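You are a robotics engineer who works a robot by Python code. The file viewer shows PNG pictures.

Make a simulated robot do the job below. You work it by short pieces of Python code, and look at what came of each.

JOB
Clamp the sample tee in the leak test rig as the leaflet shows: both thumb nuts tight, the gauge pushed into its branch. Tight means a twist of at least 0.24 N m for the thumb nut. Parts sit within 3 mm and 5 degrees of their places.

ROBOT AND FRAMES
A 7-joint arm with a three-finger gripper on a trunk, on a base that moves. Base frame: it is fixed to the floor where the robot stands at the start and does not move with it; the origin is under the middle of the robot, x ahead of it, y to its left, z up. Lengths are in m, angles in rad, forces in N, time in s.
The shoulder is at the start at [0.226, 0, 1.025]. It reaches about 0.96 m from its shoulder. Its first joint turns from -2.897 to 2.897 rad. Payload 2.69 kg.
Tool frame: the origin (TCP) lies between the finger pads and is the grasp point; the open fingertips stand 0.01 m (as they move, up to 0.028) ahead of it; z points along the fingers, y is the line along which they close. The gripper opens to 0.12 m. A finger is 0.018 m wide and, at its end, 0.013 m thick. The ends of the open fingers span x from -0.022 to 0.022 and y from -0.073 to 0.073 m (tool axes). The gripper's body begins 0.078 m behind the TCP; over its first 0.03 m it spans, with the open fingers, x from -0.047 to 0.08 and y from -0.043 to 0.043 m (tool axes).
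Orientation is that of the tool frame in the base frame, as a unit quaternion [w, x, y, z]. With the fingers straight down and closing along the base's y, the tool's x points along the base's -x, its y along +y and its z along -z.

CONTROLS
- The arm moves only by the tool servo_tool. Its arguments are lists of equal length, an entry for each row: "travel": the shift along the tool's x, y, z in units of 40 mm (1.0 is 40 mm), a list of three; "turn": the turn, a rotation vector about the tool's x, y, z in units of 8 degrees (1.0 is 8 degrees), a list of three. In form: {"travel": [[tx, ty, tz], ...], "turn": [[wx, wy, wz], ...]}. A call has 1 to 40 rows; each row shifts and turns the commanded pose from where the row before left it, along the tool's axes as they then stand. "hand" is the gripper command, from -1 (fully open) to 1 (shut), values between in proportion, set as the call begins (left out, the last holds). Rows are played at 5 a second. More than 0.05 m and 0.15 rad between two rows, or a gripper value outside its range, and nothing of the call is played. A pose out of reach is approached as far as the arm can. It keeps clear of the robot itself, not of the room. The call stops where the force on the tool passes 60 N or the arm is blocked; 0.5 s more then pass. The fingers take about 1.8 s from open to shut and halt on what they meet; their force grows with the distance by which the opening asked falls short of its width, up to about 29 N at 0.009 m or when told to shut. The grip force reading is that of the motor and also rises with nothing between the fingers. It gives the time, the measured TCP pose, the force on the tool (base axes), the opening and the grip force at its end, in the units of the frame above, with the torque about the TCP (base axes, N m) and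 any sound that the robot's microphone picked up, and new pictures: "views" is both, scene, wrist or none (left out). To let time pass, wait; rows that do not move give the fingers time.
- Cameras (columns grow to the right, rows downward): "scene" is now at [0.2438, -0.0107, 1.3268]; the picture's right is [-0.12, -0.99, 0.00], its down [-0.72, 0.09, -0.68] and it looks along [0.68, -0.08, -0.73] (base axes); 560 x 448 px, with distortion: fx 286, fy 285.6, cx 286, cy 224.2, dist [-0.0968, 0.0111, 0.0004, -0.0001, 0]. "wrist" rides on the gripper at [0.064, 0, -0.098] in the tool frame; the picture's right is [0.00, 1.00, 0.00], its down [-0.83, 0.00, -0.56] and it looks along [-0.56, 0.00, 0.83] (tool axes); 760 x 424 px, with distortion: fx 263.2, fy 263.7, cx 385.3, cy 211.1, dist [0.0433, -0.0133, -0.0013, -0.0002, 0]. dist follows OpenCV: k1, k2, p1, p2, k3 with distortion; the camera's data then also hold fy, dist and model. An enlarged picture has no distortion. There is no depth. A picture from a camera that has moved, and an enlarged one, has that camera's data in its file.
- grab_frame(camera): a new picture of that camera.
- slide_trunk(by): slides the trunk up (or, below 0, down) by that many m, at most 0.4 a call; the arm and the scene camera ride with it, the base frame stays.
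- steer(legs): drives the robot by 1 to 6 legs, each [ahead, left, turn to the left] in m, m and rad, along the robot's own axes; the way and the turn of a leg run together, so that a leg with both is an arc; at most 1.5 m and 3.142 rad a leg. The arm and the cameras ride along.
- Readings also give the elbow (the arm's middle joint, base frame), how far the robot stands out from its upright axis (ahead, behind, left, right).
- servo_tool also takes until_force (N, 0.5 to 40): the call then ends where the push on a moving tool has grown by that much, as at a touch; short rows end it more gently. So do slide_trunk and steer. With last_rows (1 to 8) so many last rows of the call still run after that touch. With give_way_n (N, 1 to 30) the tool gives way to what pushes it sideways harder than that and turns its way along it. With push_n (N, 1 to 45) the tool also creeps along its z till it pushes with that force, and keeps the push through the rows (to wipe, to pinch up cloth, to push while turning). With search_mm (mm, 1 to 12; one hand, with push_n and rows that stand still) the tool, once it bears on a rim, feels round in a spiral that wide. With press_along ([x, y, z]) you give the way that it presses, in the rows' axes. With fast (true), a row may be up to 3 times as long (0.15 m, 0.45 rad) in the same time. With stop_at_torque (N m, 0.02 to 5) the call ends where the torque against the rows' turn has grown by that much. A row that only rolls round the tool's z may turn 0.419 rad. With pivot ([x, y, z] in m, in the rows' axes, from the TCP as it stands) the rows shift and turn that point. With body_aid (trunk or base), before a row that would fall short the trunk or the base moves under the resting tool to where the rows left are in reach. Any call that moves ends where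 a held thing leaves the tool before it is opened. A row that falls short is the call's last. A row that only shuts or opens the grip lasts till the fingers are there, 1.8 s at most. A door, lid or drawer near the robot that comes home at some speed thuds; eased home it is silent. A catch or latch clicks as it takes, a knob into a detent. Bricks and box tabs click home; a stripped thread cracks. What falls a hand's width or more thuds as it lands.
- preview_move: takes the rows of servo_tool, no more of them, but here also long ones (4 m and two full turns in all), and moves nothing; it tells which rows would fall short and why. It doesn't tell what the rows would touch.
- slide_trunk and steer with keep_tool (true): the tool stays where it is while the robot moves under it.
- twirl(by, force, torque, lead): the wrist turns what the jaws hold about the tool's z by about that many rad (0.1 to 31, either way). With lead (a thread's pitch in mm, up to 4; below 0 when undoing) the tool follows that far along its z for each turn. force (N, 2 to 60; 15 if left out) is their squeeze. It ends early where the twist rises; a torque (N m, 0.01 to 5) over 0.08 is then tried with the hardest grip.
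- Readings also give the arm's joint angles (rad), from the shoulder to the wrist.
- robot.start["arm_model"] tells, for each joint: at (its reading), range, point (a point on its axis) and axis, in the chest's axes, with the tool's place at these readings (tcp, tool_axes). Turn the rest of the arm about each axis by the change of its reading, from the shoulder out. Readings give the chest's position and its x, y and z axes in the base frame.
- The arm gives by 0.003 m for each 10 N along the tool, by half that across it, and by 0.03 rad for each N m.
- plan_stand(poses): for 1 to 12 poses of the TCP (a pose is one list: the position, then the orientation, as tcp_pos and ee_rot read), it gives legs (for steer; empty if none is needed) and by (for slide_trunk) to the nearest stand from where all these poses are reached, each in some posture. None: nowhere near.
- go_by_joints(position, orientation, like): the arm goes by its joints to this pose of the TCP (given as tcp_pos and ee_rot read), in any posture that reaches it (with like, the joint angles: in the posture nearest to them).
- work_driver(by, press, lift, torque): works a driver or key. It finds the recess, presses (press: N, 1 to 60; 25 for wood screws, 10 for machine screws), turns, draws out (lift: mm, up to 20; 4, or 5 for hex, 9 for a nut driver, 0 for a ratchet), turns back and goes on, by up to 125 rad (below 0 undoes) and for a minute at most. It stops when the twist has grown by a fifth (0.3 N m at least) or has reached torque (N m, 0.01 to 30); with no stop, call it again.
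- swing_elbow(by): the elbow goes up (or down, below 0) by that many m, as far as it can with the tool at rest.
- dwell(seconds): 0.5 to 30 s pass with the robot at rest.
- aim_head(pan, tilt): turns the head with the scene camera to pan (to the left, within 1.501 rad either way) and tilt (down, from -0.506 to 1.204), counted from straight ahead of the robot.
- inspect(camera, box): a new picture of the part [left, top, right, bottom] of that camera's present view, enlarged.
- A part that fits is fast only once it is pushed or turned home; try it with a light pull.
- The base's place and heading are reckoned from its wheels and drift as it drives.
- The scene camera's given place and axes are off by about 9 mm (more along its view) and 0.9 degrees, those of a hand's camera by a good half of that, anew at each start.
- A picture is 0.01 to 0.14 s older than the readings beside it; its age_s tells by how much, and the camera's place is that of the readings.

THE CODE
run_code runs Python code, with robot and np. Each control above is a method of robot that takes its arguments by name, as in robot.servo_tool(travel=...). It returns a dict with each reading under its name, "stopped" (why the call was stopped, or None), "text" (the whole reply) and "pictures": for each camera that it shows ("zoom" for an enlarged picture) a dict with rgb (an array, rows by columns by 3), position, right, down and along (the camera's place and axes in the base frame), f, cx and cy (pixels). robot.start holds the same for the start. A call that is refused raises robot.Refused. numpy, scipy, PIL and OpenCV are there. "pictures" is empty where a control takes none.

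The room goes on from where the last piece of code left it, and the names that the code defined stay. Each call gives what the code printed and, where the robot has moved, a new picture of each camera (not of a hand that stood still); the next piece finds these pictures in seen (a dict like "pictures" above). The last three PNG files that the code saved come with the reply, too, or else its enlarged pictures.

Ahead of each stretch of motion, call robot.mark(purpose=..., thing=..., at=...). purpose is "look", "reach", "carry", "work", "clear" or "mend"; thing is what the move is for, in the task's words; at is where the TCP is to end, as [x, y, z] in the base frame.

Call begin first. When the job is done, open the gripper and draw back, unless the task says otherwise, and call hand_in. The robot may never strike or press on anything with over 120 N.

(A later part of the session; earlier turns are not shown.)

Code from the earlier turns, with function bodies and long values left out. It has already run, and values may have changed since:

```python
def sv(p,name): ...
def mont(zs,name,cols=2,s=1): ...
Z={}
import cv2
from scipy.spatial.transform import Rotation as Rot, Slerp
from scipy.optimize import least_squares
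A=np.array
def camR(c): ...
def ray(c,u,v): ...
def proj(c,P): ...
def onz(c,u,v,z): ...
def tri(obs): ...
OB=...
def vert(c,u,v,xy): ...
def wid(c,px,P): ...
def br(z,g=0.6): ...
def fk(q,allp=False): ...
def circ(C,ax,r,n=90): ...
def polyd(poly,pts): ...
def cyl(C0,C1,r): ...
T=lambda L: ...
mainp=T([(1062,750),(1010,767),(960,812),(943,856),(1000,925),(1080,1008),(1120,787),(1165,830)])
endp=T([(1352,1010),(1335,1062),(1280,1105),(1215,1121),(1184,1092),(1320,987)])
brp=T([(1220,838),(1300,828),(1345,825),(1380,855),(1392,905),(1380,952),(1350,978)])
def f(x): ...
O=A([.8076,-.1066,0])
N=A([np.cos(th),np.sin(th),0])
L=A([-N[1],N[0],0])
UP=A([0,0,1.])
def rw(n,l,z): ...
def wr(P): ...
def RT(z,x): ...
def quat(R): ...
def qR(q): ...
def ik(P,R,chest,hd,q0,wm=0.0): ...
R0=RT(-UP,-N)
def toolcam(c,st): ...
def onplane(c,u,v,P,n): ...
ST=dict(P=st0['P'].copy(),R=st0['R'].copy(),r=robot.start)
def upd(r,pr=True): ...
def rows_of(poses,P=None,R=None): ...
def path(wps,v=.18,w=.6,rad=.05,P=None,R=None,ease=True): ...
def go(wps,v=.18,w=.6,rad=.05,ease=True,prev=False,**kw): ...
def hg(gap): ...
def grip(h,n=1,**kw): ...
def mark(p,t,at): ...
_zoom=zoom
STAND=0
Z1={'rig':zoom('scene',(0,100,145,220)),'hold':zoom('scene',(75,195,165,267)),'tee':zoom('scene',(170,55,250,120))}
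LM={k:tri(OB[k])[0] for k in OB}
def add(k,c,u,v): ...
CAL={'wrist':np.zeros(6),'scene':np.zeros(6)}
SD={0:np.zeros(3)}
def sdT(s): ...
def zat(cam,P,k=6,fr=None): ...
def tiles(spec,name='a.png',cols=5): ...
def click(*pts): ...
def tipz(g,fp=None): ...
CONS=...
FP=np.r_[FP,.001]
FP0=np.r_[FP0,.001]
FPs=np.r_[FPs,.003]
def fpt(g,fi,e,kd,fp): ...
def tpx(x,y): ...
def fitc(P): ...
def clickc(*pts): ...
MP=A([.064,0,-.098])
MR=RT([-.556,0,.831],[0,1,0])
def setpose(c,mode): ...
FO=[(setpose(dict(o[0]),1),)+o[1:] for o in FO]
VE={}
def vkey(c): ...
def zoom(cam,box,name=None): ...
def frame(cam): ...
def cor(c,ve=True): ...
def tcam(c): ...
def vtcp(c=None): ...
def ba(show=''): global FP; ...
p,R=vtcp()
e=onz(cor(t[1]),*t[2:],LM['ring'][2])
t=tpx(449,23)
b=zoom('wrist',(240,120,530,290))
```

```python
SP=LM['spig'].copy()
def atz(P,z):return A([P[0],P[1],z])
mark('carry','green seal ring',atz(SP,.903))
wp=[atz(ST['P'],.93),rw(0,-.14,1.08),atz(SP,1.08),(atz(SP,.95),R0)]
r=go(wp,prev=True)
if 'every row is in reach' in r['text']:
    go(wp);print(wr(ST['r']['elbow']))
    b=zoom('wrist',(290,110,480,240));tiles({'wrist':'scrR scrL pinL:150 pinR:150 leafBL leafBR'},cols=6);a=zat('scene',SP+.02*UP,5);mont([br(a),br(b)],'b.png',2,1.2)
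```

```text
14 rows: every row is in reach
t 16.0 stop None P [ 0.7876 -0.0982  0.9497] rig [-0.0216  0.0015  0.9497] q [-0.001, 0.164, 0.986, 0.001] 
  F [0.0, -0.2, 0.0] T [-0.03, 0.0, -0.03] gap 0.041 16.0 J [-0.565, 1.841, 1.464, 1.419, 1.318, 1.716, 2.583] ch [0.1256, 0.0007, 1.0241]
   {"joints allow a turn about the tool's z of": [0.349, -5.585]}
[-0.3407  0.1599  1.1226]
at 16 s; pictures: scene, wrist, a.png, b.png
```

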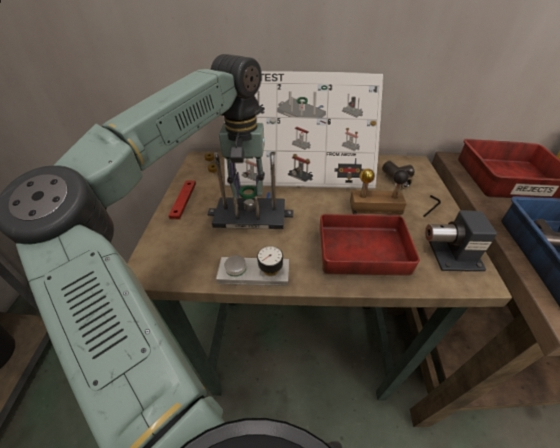

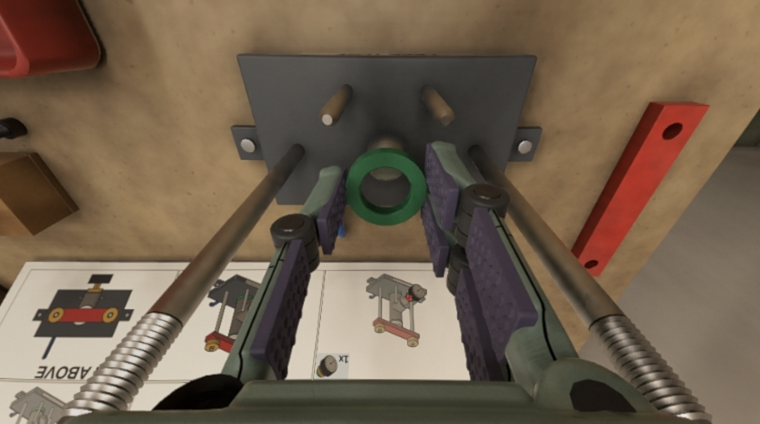

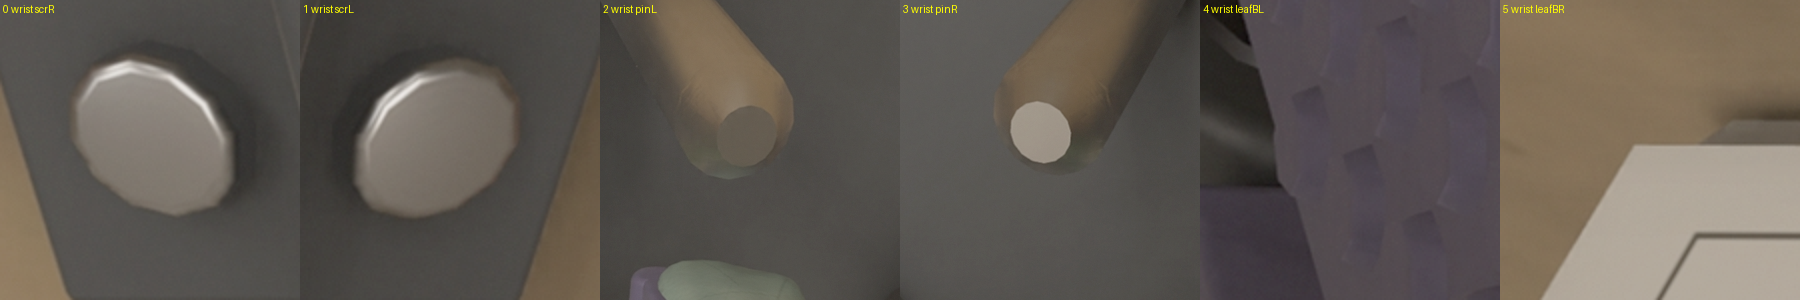

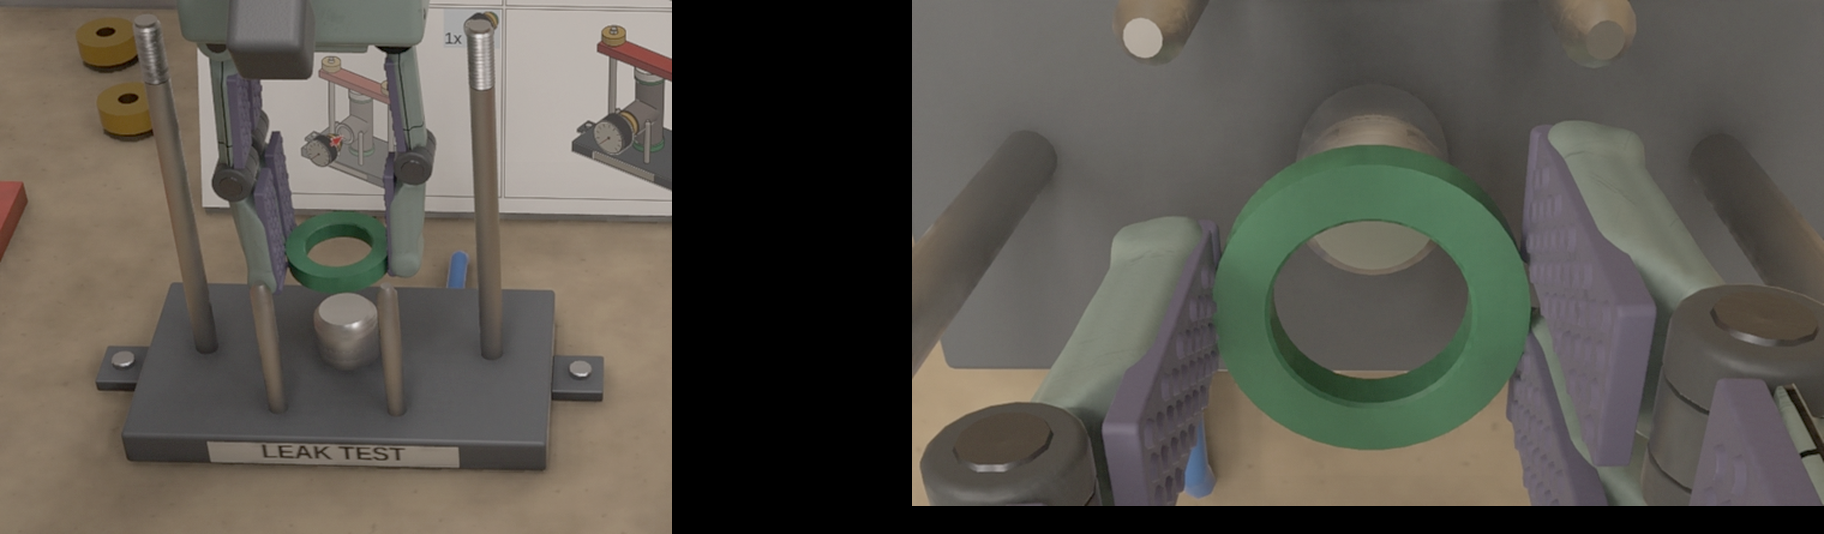

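```python
click((151,143),(441,143),(747,136),(1041,132),(1634,144))
add('spig',a,346/1.2,311/1.2);add('scrL',a,122/1.2,358/1.2);add('scrR',a,580/1.2,368/1.2)
tiles({'wrist':'barN:100 barF'},cols=6)
ba('spig pinL pinR studL studR')
p,R=vtcp();print(wr(p),wr(ST['P']),'spig in tool',R.T@(LM['spig']-p))
def fit3(c,pts,r,C0,ax0=(0,0,1),sa=.03):
    ax0=A(ax0,float);u=np.cross(ax0,[0,1,0]);u/=np.linalg.norm(u);v=np.cross(ax0,u)
    def f(x):
        ax=ax0+x[3]*u+x[4]*v
        return np.r_[[(np.linalg.norm(onplane(c,*q,x[:3],ax)-x[:3])-r)/.00015 for q in pts],x[3:]/sa]
    s=least_squares(f,np.r_[C0,0,0],x_scale=[.001]*3+[.02]*2);ax=ax0+s.x[3]*u+s.x[4]*v;return s.x[:3],ax/np.linalg.norm(ax),s.fun.round(1)
pts=(A([(1216,308),(1529,308),(1372,449),(1372,166),(1262,408),(1483,408)])-[912,0])/1.2
print(fit3(tcam(b),pts,.02075,[0,0,.021]));print(fitc([onz(tcam(b),*q,.0208) for q in pts]))
pts=(A([(1273,310),(1468,310),(1372,403),(1372,221)])-[912,0])/1.2;print(fitc([onz(tcam(b),*q,.0216) for q in pts]))
pts=(A([(1372,85),(1296,158),(1448,158)])-[912,0])/1.2;print([wr(onz(cor(b),*q,.875)) for q in pts],wid(cor(a),64/1.2,SP))
```

```text
cost 27.3 cal [[0.4, -1.6, -0.8, 2.4, -3.9, -1.6], [-3.6, 3.5, 2.7, -1.8, -1.9, -0.9]] 
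sd [] ve max [0.4 0.6 0.7 1.  0.7 0.8]
spig [-0.0222  0.0022  0.897 ] [0.6 0.4 0.8] [0.8 0.5 0.2 0.8]
studL [-0.0223  0.0621  1.0276] [0.9 0.5 0.8] [0.2 0.3 0.1]
studR [-0.0221 -0.0577  1.0276] [0.8 0.5 0.8] [0.5 0.5 0.1]
pinL [-0.0592  0.026   0.9385] [0.6 0.4 0.8] [0.3 0.1 0. ]
pinR [-0.0593 -0.022   0.9385] [0.5 0.4 0.8] [0.2 0.1 0.1 0. ]
[-0.0222  0.0017  0.9499] [-0.0216  0.0015  0.9497] spig in tool [-0.0001  0.0005  0.053 ]
(array([-0.0018,  0.0003,  0.0215]), array([-0.0503, -0.0003,  0.9987]), array([-0.5, -0.4,  0.3,  0.5,  0.1,  0.1,  1.7,  0. ]))
(array([-0.0016,  0.0003,  0.0208]), np.float64(0.020910378699341408))
(array([-0.0017,  0.    ,  0.0216]), np.float64(0.013355589424600488))
[array([-0.0351,  0.0018,  0.875 ]), array([-0.0223, -0.0114,  0.875 ]), array([-0.0224,  0.0152,  0.875 ])] 0.02633167614988908
at 16 s; pictures: a.png
```

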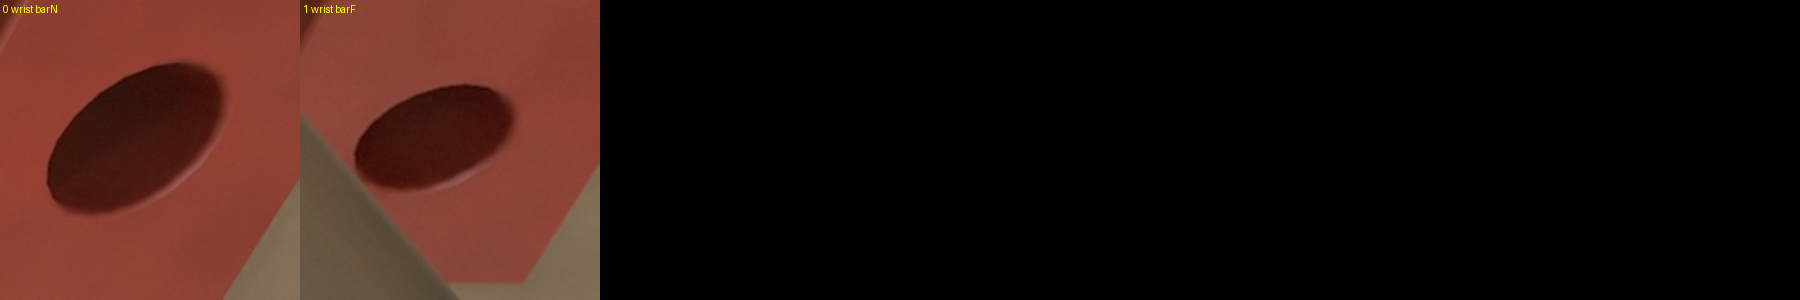

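```python
click((137,138),(435,137))
d=LM['spig']-(p+R@A([-.0018,.0002,.027]));P1=atz(ST['P']+d,.931)
go([(P1,ST['R']),(atz(P1,.902),ST['R'])],v=.025,rad=.003,until_force=6,ease=False)
b=zoom('wrist',(290,110,480,240));a=zat('scene',SP+.02*UP,5);mont([br(a),br(b)],'b.png',2,1.2)
```

```text
t 18.3 stop None P [ 0.7855 -0.0966  0.9047] rig [-0.0241  0.0023  0.9047] q [0.0, 0.163, 0.987, 0.0] 
  F [-0.8, -1.1, 3.0] T [-0.02, 0.07, 0.03] gap 0.041 16.3 J [-0.583, 1.782, 1.508, 1.477, 1.365, 1.653, 2.562] ch [0.1255, 0.0007, 1.0242]
   {"joints allow a turn about the tool's z of": [0.349, -5.585]}
at 18 s; pictures: scene, wrist, b.png
```

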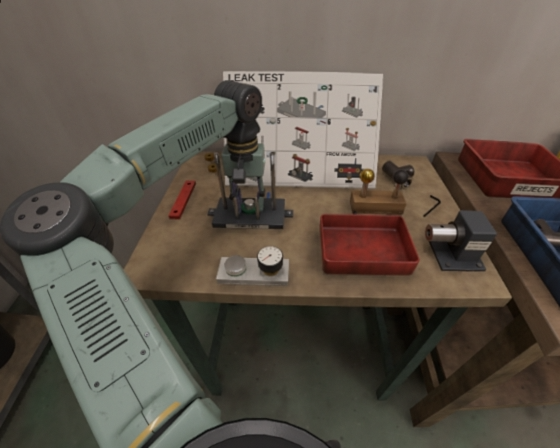

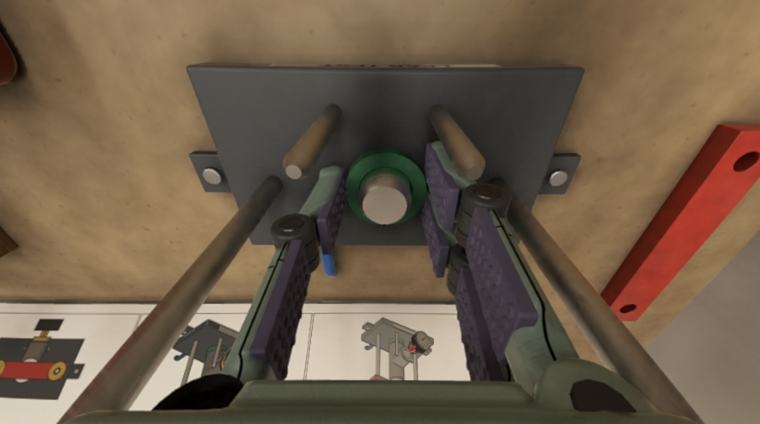

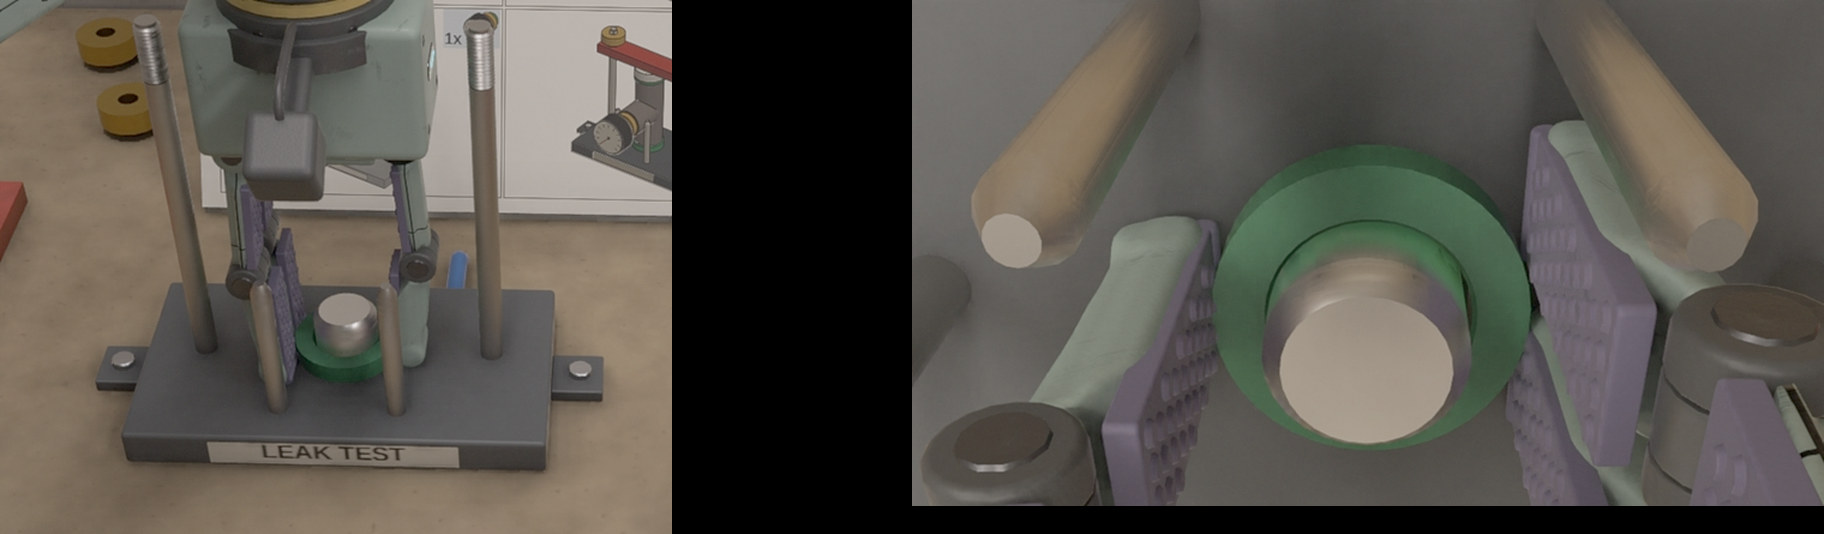

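```python
C,r_=fitc([onz(cor(b),*q,LM['spig'][2]) for q in (A([(1281,368),(1452,368),(1367,296),(1367,443)])-[912,0])/1.2]);add('spig',b,*proj(cor(b),C)[0]);print(r_)
add('pinR',b,(1011-912)/1.2,240/1.2);add('pinL',b,(1716-912)/1.2,243/1.2)
tiles({'wrist':'scrR:100 scrL:100 barF:100','scene':'spig studL studR scrL scrR gauge holdFR'})
zt=.8595
Z['tee2']=zoom('scene',(370,150,430,198));mont([br(Z['tee2'])],'b.png',1,1.5)
c=cor(Z['tee']);c1=cor(Z1['tee'])
m1=[(282,101),(258,122),(250,152),(265,188),(300,203),(320,115),(430,158),(415,249)];e1=[(456,168),(471,195),(463,235),(440,257),(418,228),(428,188)];b1=[(385,103),(420,85),(448,102),(464,135),(461,160)]
def f(x):
    C=A([x[0],x[1],zt+x[3]]);a=A([np.cos(x[2]),np.sin(x[2]),0]);b=A([a[1],-a[0],0])
    return np.hstack([np.r_[polyd(proj(cc,cyl(C-a*x[4],C+a*x[5],x[3])),m),polyd(proj(cc,circ(C-a*x[4],a,x[3])),e),polyd(proj(cc,cyl(C,C+b*x[6],x[3])),bb)] for cc,m,e,bb in[(c,mainp,endp,brp),(c1,m1,e1,b1)]])
s=least_squares(f,[.81,-.54,.1,.02,.045,.05,.055],x_scale=[.01,.01,.1,.01,.01,.01,.01]);print(s.x,s.fun.round(1));TEE=s.x;print(wr([TEE[0],TEE[1],0]))
def ikm(P,R,ch,hd):
    best=None
    for q7 in(2.,0,-2.):
        q,e,el=ik(P,R,ch,hd,A([-1,1.8,1.45,1.6,1.4,1.6,q7]),.05)
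        if best is None or e<best[1]-1e-4:best=(q,e,el)
    return best
a=A([np.cos(TEE[2]),np.sin(TEE[2]),0]);al=np.radians(30);E0=A([TEE[0],TEE[1],zt+.019])-a*TEE[4]
Rpk=RT(a*np.sin(al)-UP*np.cos(al),-a);Rpl=RT(-np.sin(al)*UP+np.cos(al)*L,UP);Et=A([.012,0,.0135])
Rp=RT(-UP,-N-L)
poses={'teeup':(E0-Rpk@Et+.12*UP,Rpk),'tee':(E0-Rpk@Et,Rpk),'plRup':(atz(SP,1.07)-Rpl@Et,Rpl),'plR':(atz(SP,.979)-Rpl@Et,Rpl),'plRback':(atz(SP,1.07)-Rpl@Et-.03*L,Rpl),'plug':(atz(LM['plug'],.905),Rp),'plugup':(atz(SP,1.06),Rp)}
for S in[(-.48,-.3),(-.48,-.36),(-.48,-.42)]:
    hd=-.15;ch=rw(S[0],S[1],1.025)-.1*A([np.cos(hd),np.sin(hd),0]);print(S,ch-.127*A([np.cos(hd),np.sin(hd),0]))
    for k,(P,R) in poses.items():
        q,e,el=ikm(P,R,ch,hd);print(k,q.round(2),round(e,4),wr(el).round(2))
```

```text
0.010471558088921817
[ 0.8128 -0.5349  0.0884  0.0185  0.0477  0.0466  0.0494] [-0.3 -0.9 -0.6  1.   2.2  4.3  0.1 -1.2 -2.3  2.3  1.5  0.2  2.2 -1.8 -0.9 -1.4 -1.  -2.2 -1.6  0.5 -0.1  2.8  0.2  0.5 -1.6 -2.   1.8  1.8 -3.4
  2.  -0.6 -3.2 -4.  -1.3 -1.6  1.9  2.4  3.3  1.9 -1.9]
[ 0.1437 -0.4035  0.    ]
(-0.48, -0.3) [ 0.0319 -0.201   1.025 ]
teeup [-0.36  1.9   1.37  1.65  1.75  1.72  1.64] 0.0 [-0.17 -0.16  1.15]
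tee [-0.38  1.83  1.59  1.77  1.84  1.53  1.49] 0.0 [-0.17 -0.15  1.12]
plRup [-1.    2.15  1.58  1.84  1.9   2.01 -2.05] 0.0 [-0.33 -0.03  1.22]
plR [-0.95  2.06  1.75  1.92  1.95  1.95 -2.22] 0.0 [-0.31 -0.03  1.19]
plRback [-0.97  2.16  1.57  1.87  1.86  2.01 -2.1 ] 0.0078 [-0.32 -0.04  1.23]
plug [-1.72  1.71  1.34  2.08  1.33  1.7   2.15] 0.0 [-0.56  0.05  1.08]
plugup [-1.14  2.    1.36  1.32  1.19  1.86  2.25] 0.0 [-0.37  0.01  1.18]
(-0.48, -0.36) [ 0.0124 -0.2578  1.025 ]
teeup [-0.51  1.88  1.33  1.71  1.75  1.7   1.71] 0.0 [-0.2  -0.17  1.14]
tee [-0.53  1.82  1.57  1.83  1.85  1.5   1.57] 0.0 [-0.19 -0.16  1.12]
plRup [-1.08  2.08  1.55  1.79  2.03  1.96 -1.92] 0.0 [-0.35 -0.07  1.2 ]
plR [-1.05  2.    1.72  1.87  2.08  1.89 -2.09] 0.0 [-0.34 -0.06  1.17]
plRback [-1.04  2.11  1.56  1.82  1.97  1.99 -1.99] 0.0 [-0.34 -0.08  1.21]
plug [-1.73  1.72  1.37  1.92  1.36  1.71  2.32] 0.0 [-0.57 -0.01  1.08]
plugup [-1.12  2.    1.43  1.15  1.22  1.86  2.43] 0.0 [-0.36 -0.06  1.18]
(-0.48, -0.42) [-0.007  -0.3146  1.025 ]
teeup [-0.65  1.88  1.32  1.75  1.73  1.65  1.8 ] 0.0 [-0.22 -0.19  1.14]
tee [-0.67  1.81  1.55  1.87  1.86  1.45  1.66] 0.0 [-0.22 -0.18  1.11]
plRup [-1.15  2.01  1.53  1.71  2.14  1.89 -1.8 ] 0.0 [-0.37 -0.11  1.18]
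plR [-1.13  1.94  1.7   1.79  2.19  1.83 -1.96] 0.0 [-0.36 -0.1   1.15]
plRback [-1.12  2.04  1.54  1.76  2.08  1.93 -1.86] 0.0 [-0.36 -0.12  1.19]
plug [-1.71  1.73  1.41  1.74  1.39  1.7   2.48] 0.0 [-0.56 -0.07  1.09]
plugup [-1.06  2.    1.51  0.9   1.26  1.87  2.63] 0.0 [-0.34 -0.12  1.18]
at 18 s; pictures: a.png, b.png
```

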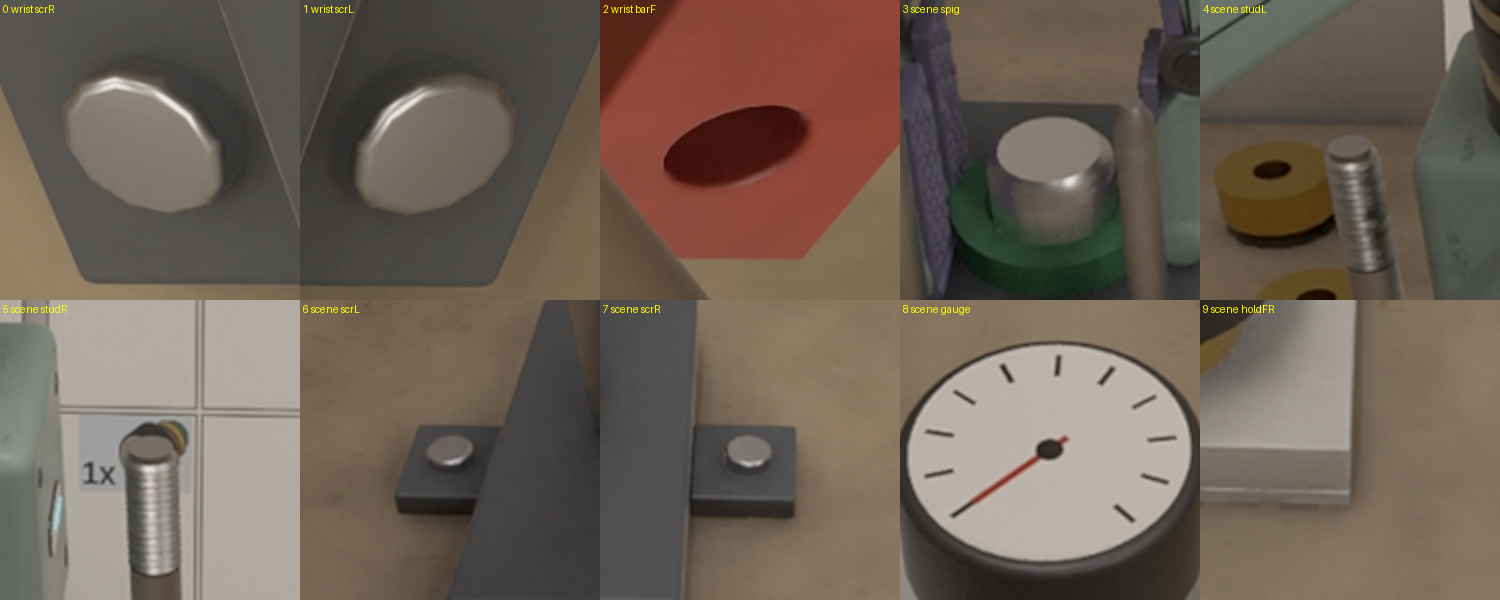

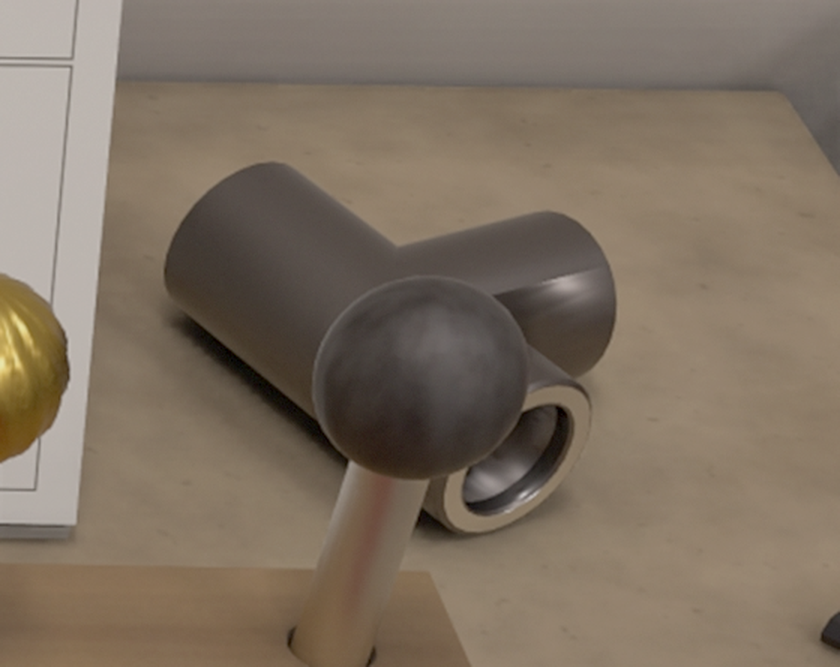

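```python
click((141,149),(437,151),(737,146),(1049,149),(1350,149),(151,448),(449,449),(749,450),(1049,449),(1351,450))
mark('clear','green seal ring',atz(ST['P'],1.075))
grip(hg(.054))
go([(atz(ST['P'],1.075),R0)],v=.2)
mark('reach','sample tee',E0-Rpk@Et)
def drive(x,y,h,**kw):
    x0,y0,h0=ST['r']['robot x, y, heading'];t=h-h0;m=h0+t/2;k=1 if abs(t)<1e-4 else (t/2)/np.sin(t/2);dx,dy=x-x0,y-y0
    r=upd(robot.steer(legs=[[float(k*(dx*np.cos(m)+dy*np.sin(m))),float(k*(-dx*np.sin(m)+dy*np.cos(m))),float(t)]],**kw));print(r['robot x, y, heading']);return r
if ST['P'][2]>1.068:
    drive(0,-.295,-.15);STAND=1;SD[1]=np.zeros(3)
    upd(robot.aim_head(pan=0.2,tilt=0.72),False)
    tiles({'scene':'spig studL studR scrL scrR gauge holdFR leafBR pinL','wrist':'leafBR:150 scrR:150 spig:150'},cols=6)
```

```text
t 19.5 stop None P [ 0.7856 -0.0966  0.9045] rig [-0.0241  0.0023  0.9045] q [-0.001, 0.163, 0.987, 0.001] 
  F [0.1, -0.3, 0.0] T [0.01, -0.01, 0.0] gap 0.054 0.0 J [-0.583, 1.784, 1.508, 1.477, 1.365, 1.653, 2.562] ch [0.1256, 0.0007, 1.0241]
   {'mean force': [-0.25, -0.36, -0.05], "joints allow a turn about the tool's z of": [0.349, -5.585]}
t 21.2 stop None P [ 0.7865 -0.0966  1.0728] rig [-0.0232  0.0026  1.0728] q [-0.001, 0.164, 0.987, 0.0] 
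  F [-1.2, -0.5, -0.4] T [0.0, 0.01, -0.01] gap 0.054 0.1 J [-0.492, 1.997, 1.367, 1.194, 1.23, 1.902, 2.667] ch [0.1256, 0.0008, 1.0241]
   {"joints allow a turn about the tool's z of": [0.349, -5.76]}
t 24.2 stop None P [ 0.7682 -0.4998  1.074 ] rig [ 0.0901 -0.3848  1.074 ] q [-0.001, 0.234, 0.972, 0.001] 
  F [1.3, 0.4, -0.1] T [0.05, 0.02, 0.01] gap 0.054 0.1 J [-0.492, 1.997, 1.367, 1.194, 1.23, 1.902, 2.667] ch [0.1291, -0.3103, 1.0256]
[0.0038, -0.2907, -0.149]
at 26 s; pictures: scene, wrist, a.png
```

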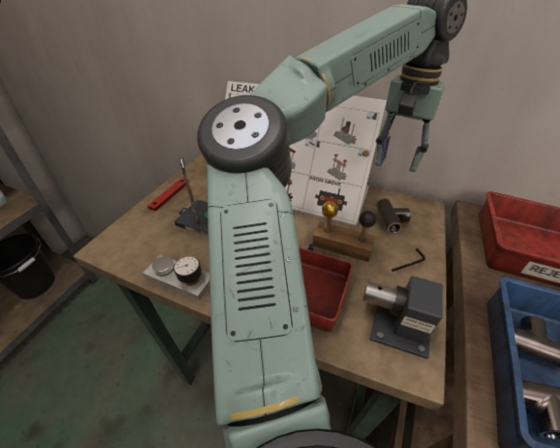

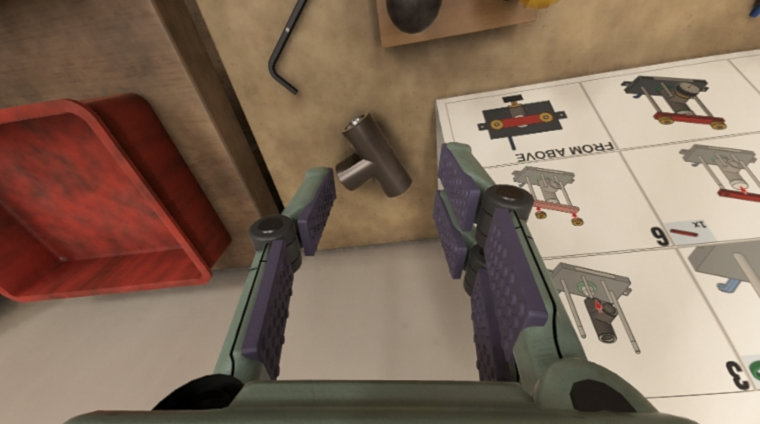

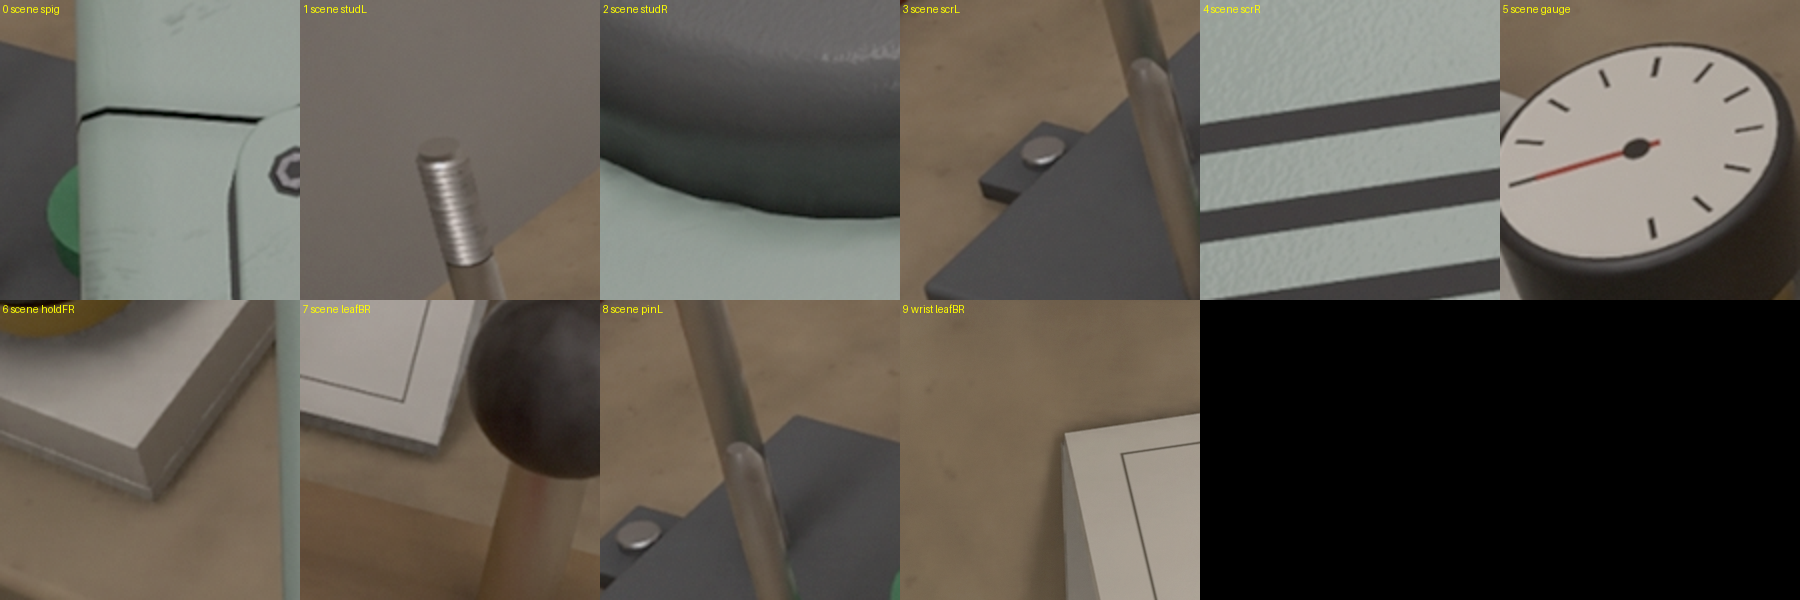

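```python
click((439,150),(1042,151),(1636,148),(136,448),(438,445),(739,449),(1064,433))
tiles({'scene':'barN barF holdFL plug'},cols=6)
TC=A([TEE[0],TEE[1],zt+.0185])
ta=zat('scene',TC);tb=zat('wrist',TC,4);mont([br(ta),br(tb)],'b.png',1,2)
```

```text
at 26 s; pictures: a.png, b.png
```

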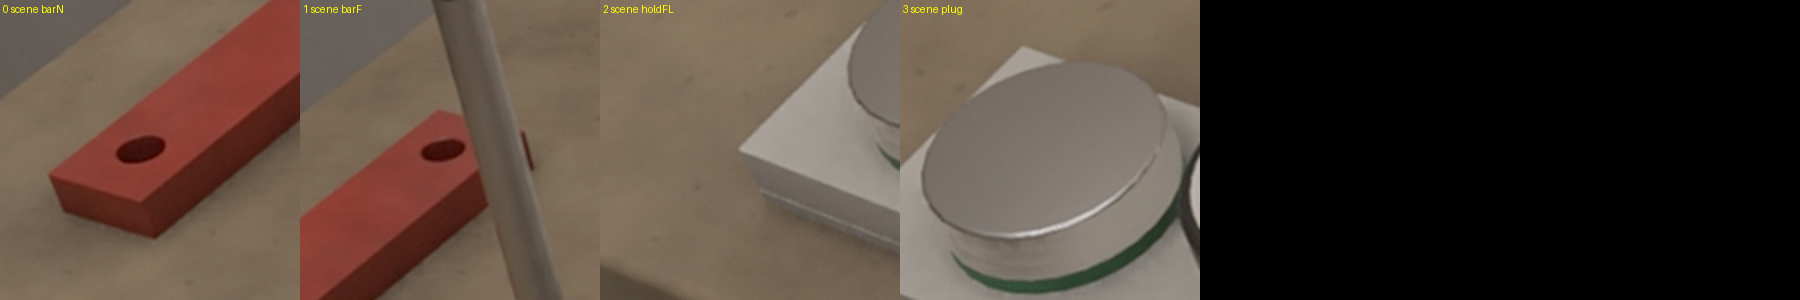

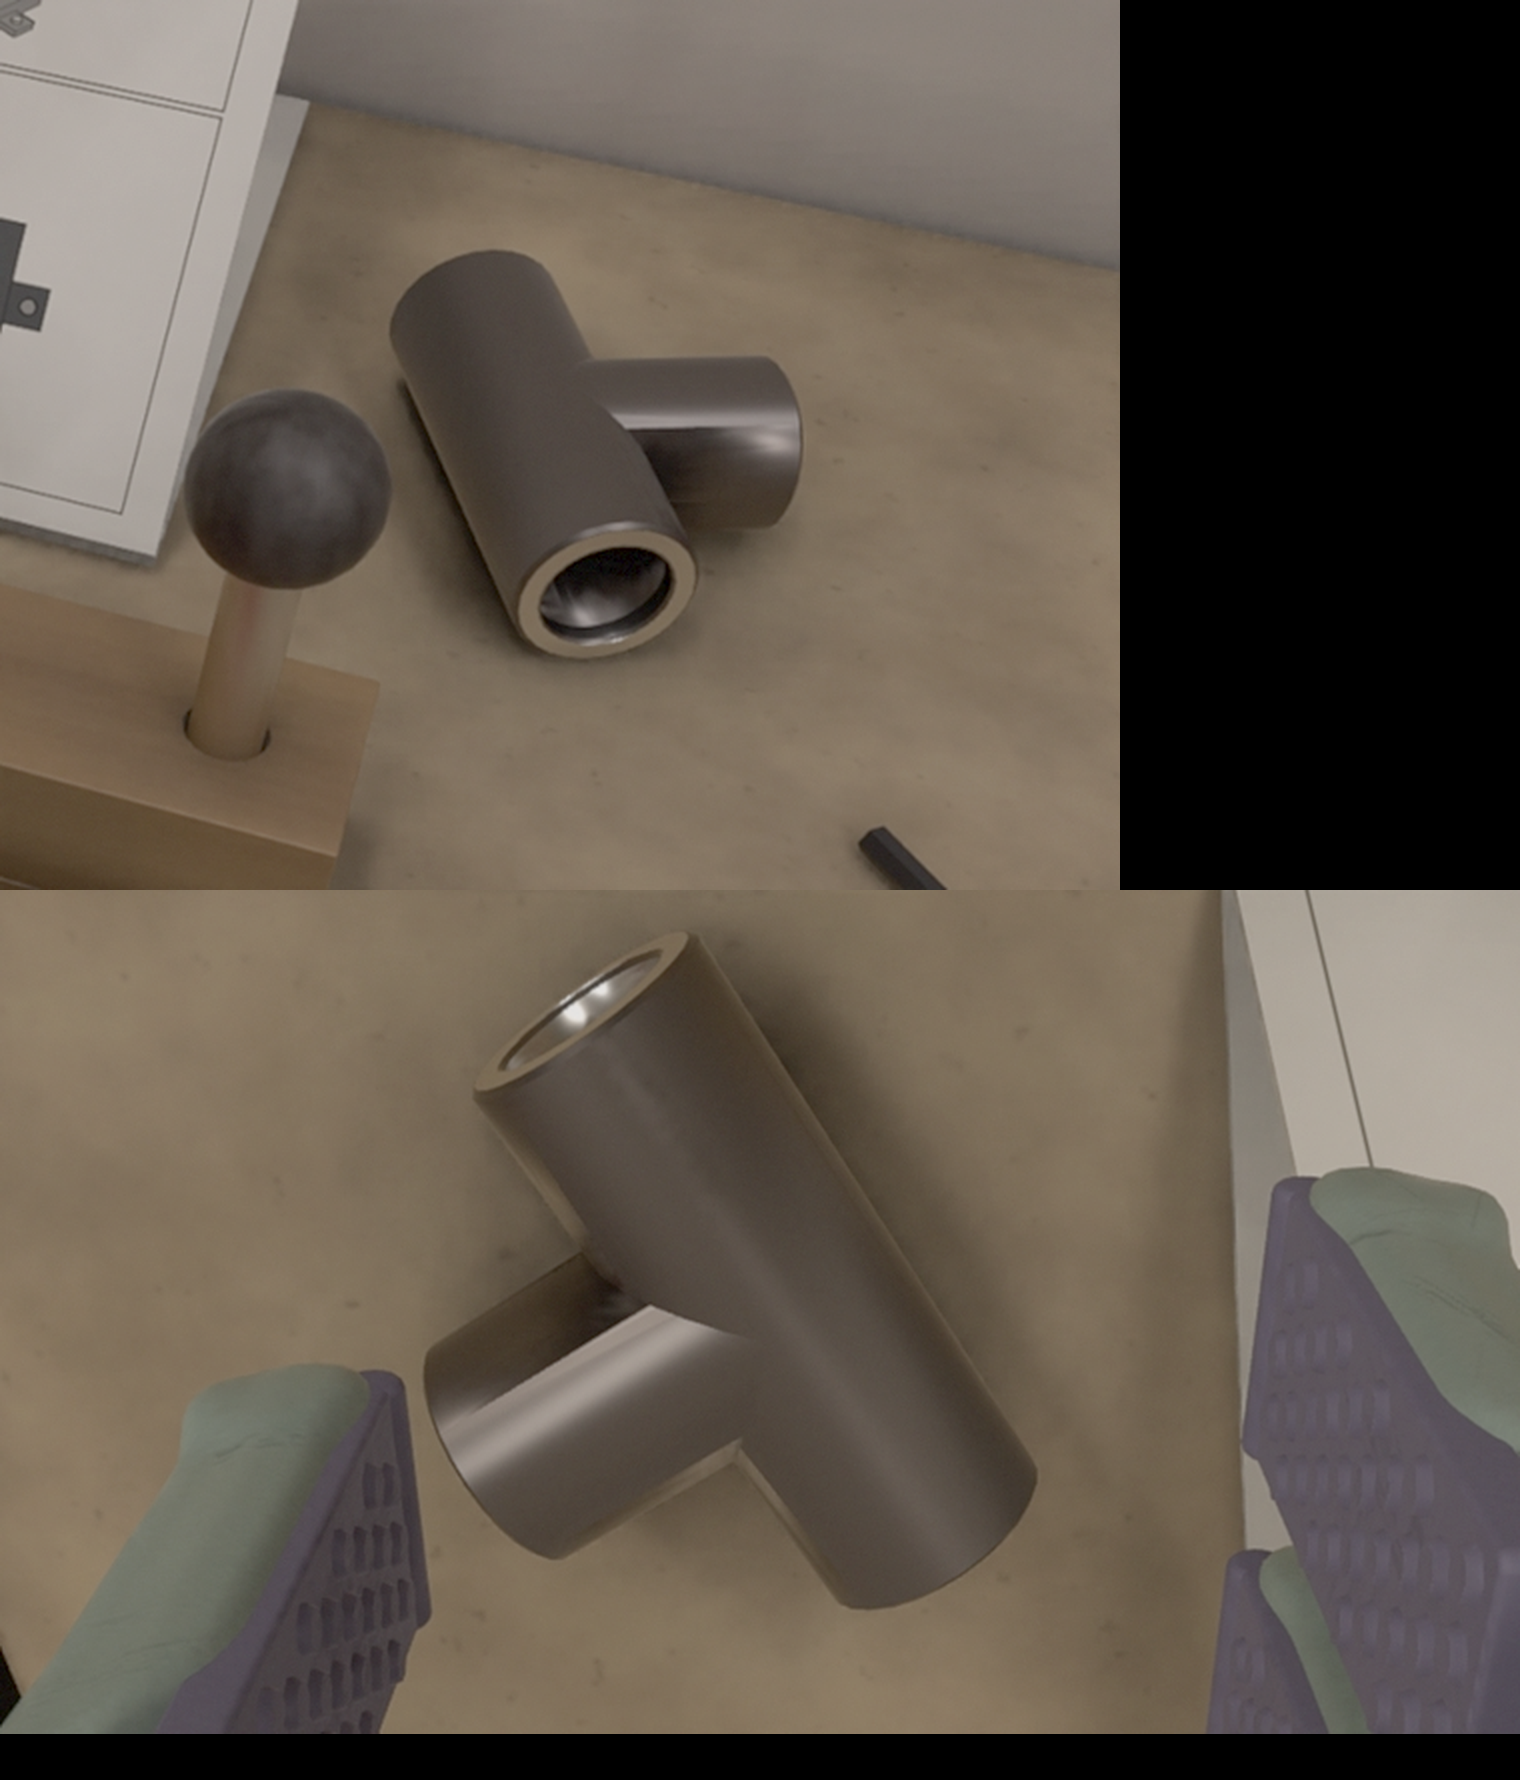

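```python
click((141,149),(443,150),(738,150),(1044,148))
LM['teeE']=E0.copy();add('teeE',ta,607/2,595/2);add('teeE',tb,581/2,(1009-890)/2);add('teeE',Z['tee2'],516/1.5,460/1.5)
LM['knob']=rw(.02,-.36,.955);add('knob',ta,288/2,490/2);add('knob',Z['tee2'],421/1.5,377/1.5)
ba('teeE knob spig plug')
ma=A([(390,328),(420,278),(495,251),(540,264),(575,328),(430,440),(490,566),(680,520)])/2;ba_=A([(640,360),(760,357),(795,390),(803,440),(790,505),(740,528)])/2;ea=A([(539,607),(570,563),(630,546),(676,578),(650,627),(590,645)])/2
W_=lambda l:(A(l)-[0,890])/2
mb=W_([(770,1047),(900,1255),(1015,1437),(1036,1482),(990,1551),(930,1593),(850,1608),(790,1535),(530,1182),(490,1122)]);bb=W_([(540,1277),(460,1328),(424,1375),(450,1455),(505,1527),(555,1559),(640,1516),(710,1477)]);eb=W_([(499,1070),(570,993),(663,950),(590,1027)])
def f(x):
    C=A([x[0],x[1],x[7]]);a=A([np.cos(x[2]),np.sin(x[2]),0]);b=A([a[1],-a[0],0])
    return np.hstack([np.r_[polyd(proj(cc,cyl(C-a*(x[4]-.0005),C+a*(x[5]-.0005),x[3])),m),polyd(proj(cc,circ(C-a*x[4],a,x[8])),e),polyd(proj(cc,cyl(C,C+b*(x[6]-.0005),x[3])),b2)] for cc,m,e,b2 in[(cor(ta),ma,ea,ba_),(cor(tb),mb,eb,bb)]])
s=least_squares(f,np.r_[TEE[:7],.878,.014],x_scale=[.01,.01,.1]+[.01]*6);print(s.x,s.fun.round(1));TEE=s.x
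p,R=vtcp();print(p,ST['P'])
```

```text
cost 31.9 cal [[0.4, -1.7, -0.9, 1.9, -4.0, -1.1], [-3.8, 3.7, 2.8, -1.8, -1.6, -0.5]] 
sd [[0.2, -2.6, 0.6]] ve max [0.5 0.6 0.7 1.1 0.7 0.7]
plug [-0.2085  0.0071  0.8915] [0.6 0.4 1. ] [0.2 0.3 0.1 0.7]
spig [-0.0222  0.002   0.897 ] [0.6 0.3 0.8] [0.8 0.6 0.2 0.8 0.1 0.1]
teeE [ 0.0992 -0.4229  0.878 ] [0.9 0.9 1.3] [0.1 0.  0.1]
knob [ 0.0116 -0.3586  0.9552] [1.8 1.2 1.7] [0.1 0.2]
[ 0.8124 -0.5349  0.0903  0.0189  0.0479  0.0472  0.0497  0.8773  0.0139] [ 0.3  0.  -0.5 -0.5 -2.   1.6 -0.3  0.7  0.3  0.5  0.2 -0.5  0.3 -0.6 -0.5 -0.3  0.6  0.3 -0.6 -1.5  0.4 -0.8 -1.2 -0.5 -0.   0.7 -0.  -0.3  1.4
  0.  -0.5  1.7  0.   0.9  0.8  0.4  0.3  0.5 -0.8 -0.4  0.5  1.1]
[ 0.7682 -0.503   1.0736] [ 0.7682 -0.5     1.0738]
at 26 s; pictures: none, as the robot has not moved
```

```python
def w2o(P,R=None):
    Rs,ts=sdT(SD[STAND]);return Rs.T@(P-ts) if R is None else (Rs.T@(P-ts),Rs.T@R)
def o2w(P,R):
    Rs,ts=sdT(SD[STAND]);return Rs@P+ts,Rs@R
def gw(wps,**kw):return go([w2o(*w) if isinstance(w,tuple) else w2o(w) for w in wps],**kw)
ta_=A([np.cos(TEE[2]),np.sin(TEE[2]),0]);al=np.radians(27);E0=A([TEE[0],TEE[1],.8785])-ta_*TEE[4]
Rpk=RT(ta_*np.sin(al)-UP*np.cos(al),-ta_);Rpl=RT(-np.sin(al)*UP+np.cos(al)*L,UP);Et=A([.012,0,.0135]);Pg=E0-Rpk@Et
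mark('reach','sample tee',Pg)
gw([(Pg-Rpk[:,2]*.09,Rpk),(Pg-Rpk[:,2]*.035,Rpk)],w=.5)
tb=zat('wrist',TC-.01*ta_,2.2);ta=zat('scene',E0+.02*UP,5)
def draw(z,curves,s=2,tool=False):
    im=cv2.resize(br(z),None,fx=s,fy=s,interpolation=cv2.INTER_CUBIC);c=tcam(z) if tool else cor(z)
    for cu in curves:
        for u,v in proj(c,cu):cv2.circle(im,(int(round((u+.5)*s-.5)),int(round((v+.5)*s-.5))),1,(255,255,0),-1)
    return im
def teec(E,a,b):return [circ(E,a,.0139,40),circ(E,a,.019,40),circ(E+a*.095,a,.019,40),circ(E+a*.0477+b*.0497,b,.019,40)]
cu=teec(E0,ta_,np.cross(ta_,UP));mont([draw(ta,cu),draw(tb,cu)],'b.png',1)
```

```text
t 28.1 stop None P [ 0.754  -0.5378  0.9271] rig [ 0.089  -0.4253  0.9271] q [0.232, -0.044, 0.972, 0.01] 
  F [-0.2, 0.6, -1.2] T [-0.02, 0.01, 0.0] gap 0.054 0.0 J [-0.616, 1.834, 1.478, 1.859, 1.761, 1.545, 1.648] ch [0.1286, -0.3102, 1.0246]
   {"joints allow a turn about the tool's z of": [1.222, -4.712]}
at 28 s; pictures: scene, wrist, b.png
```

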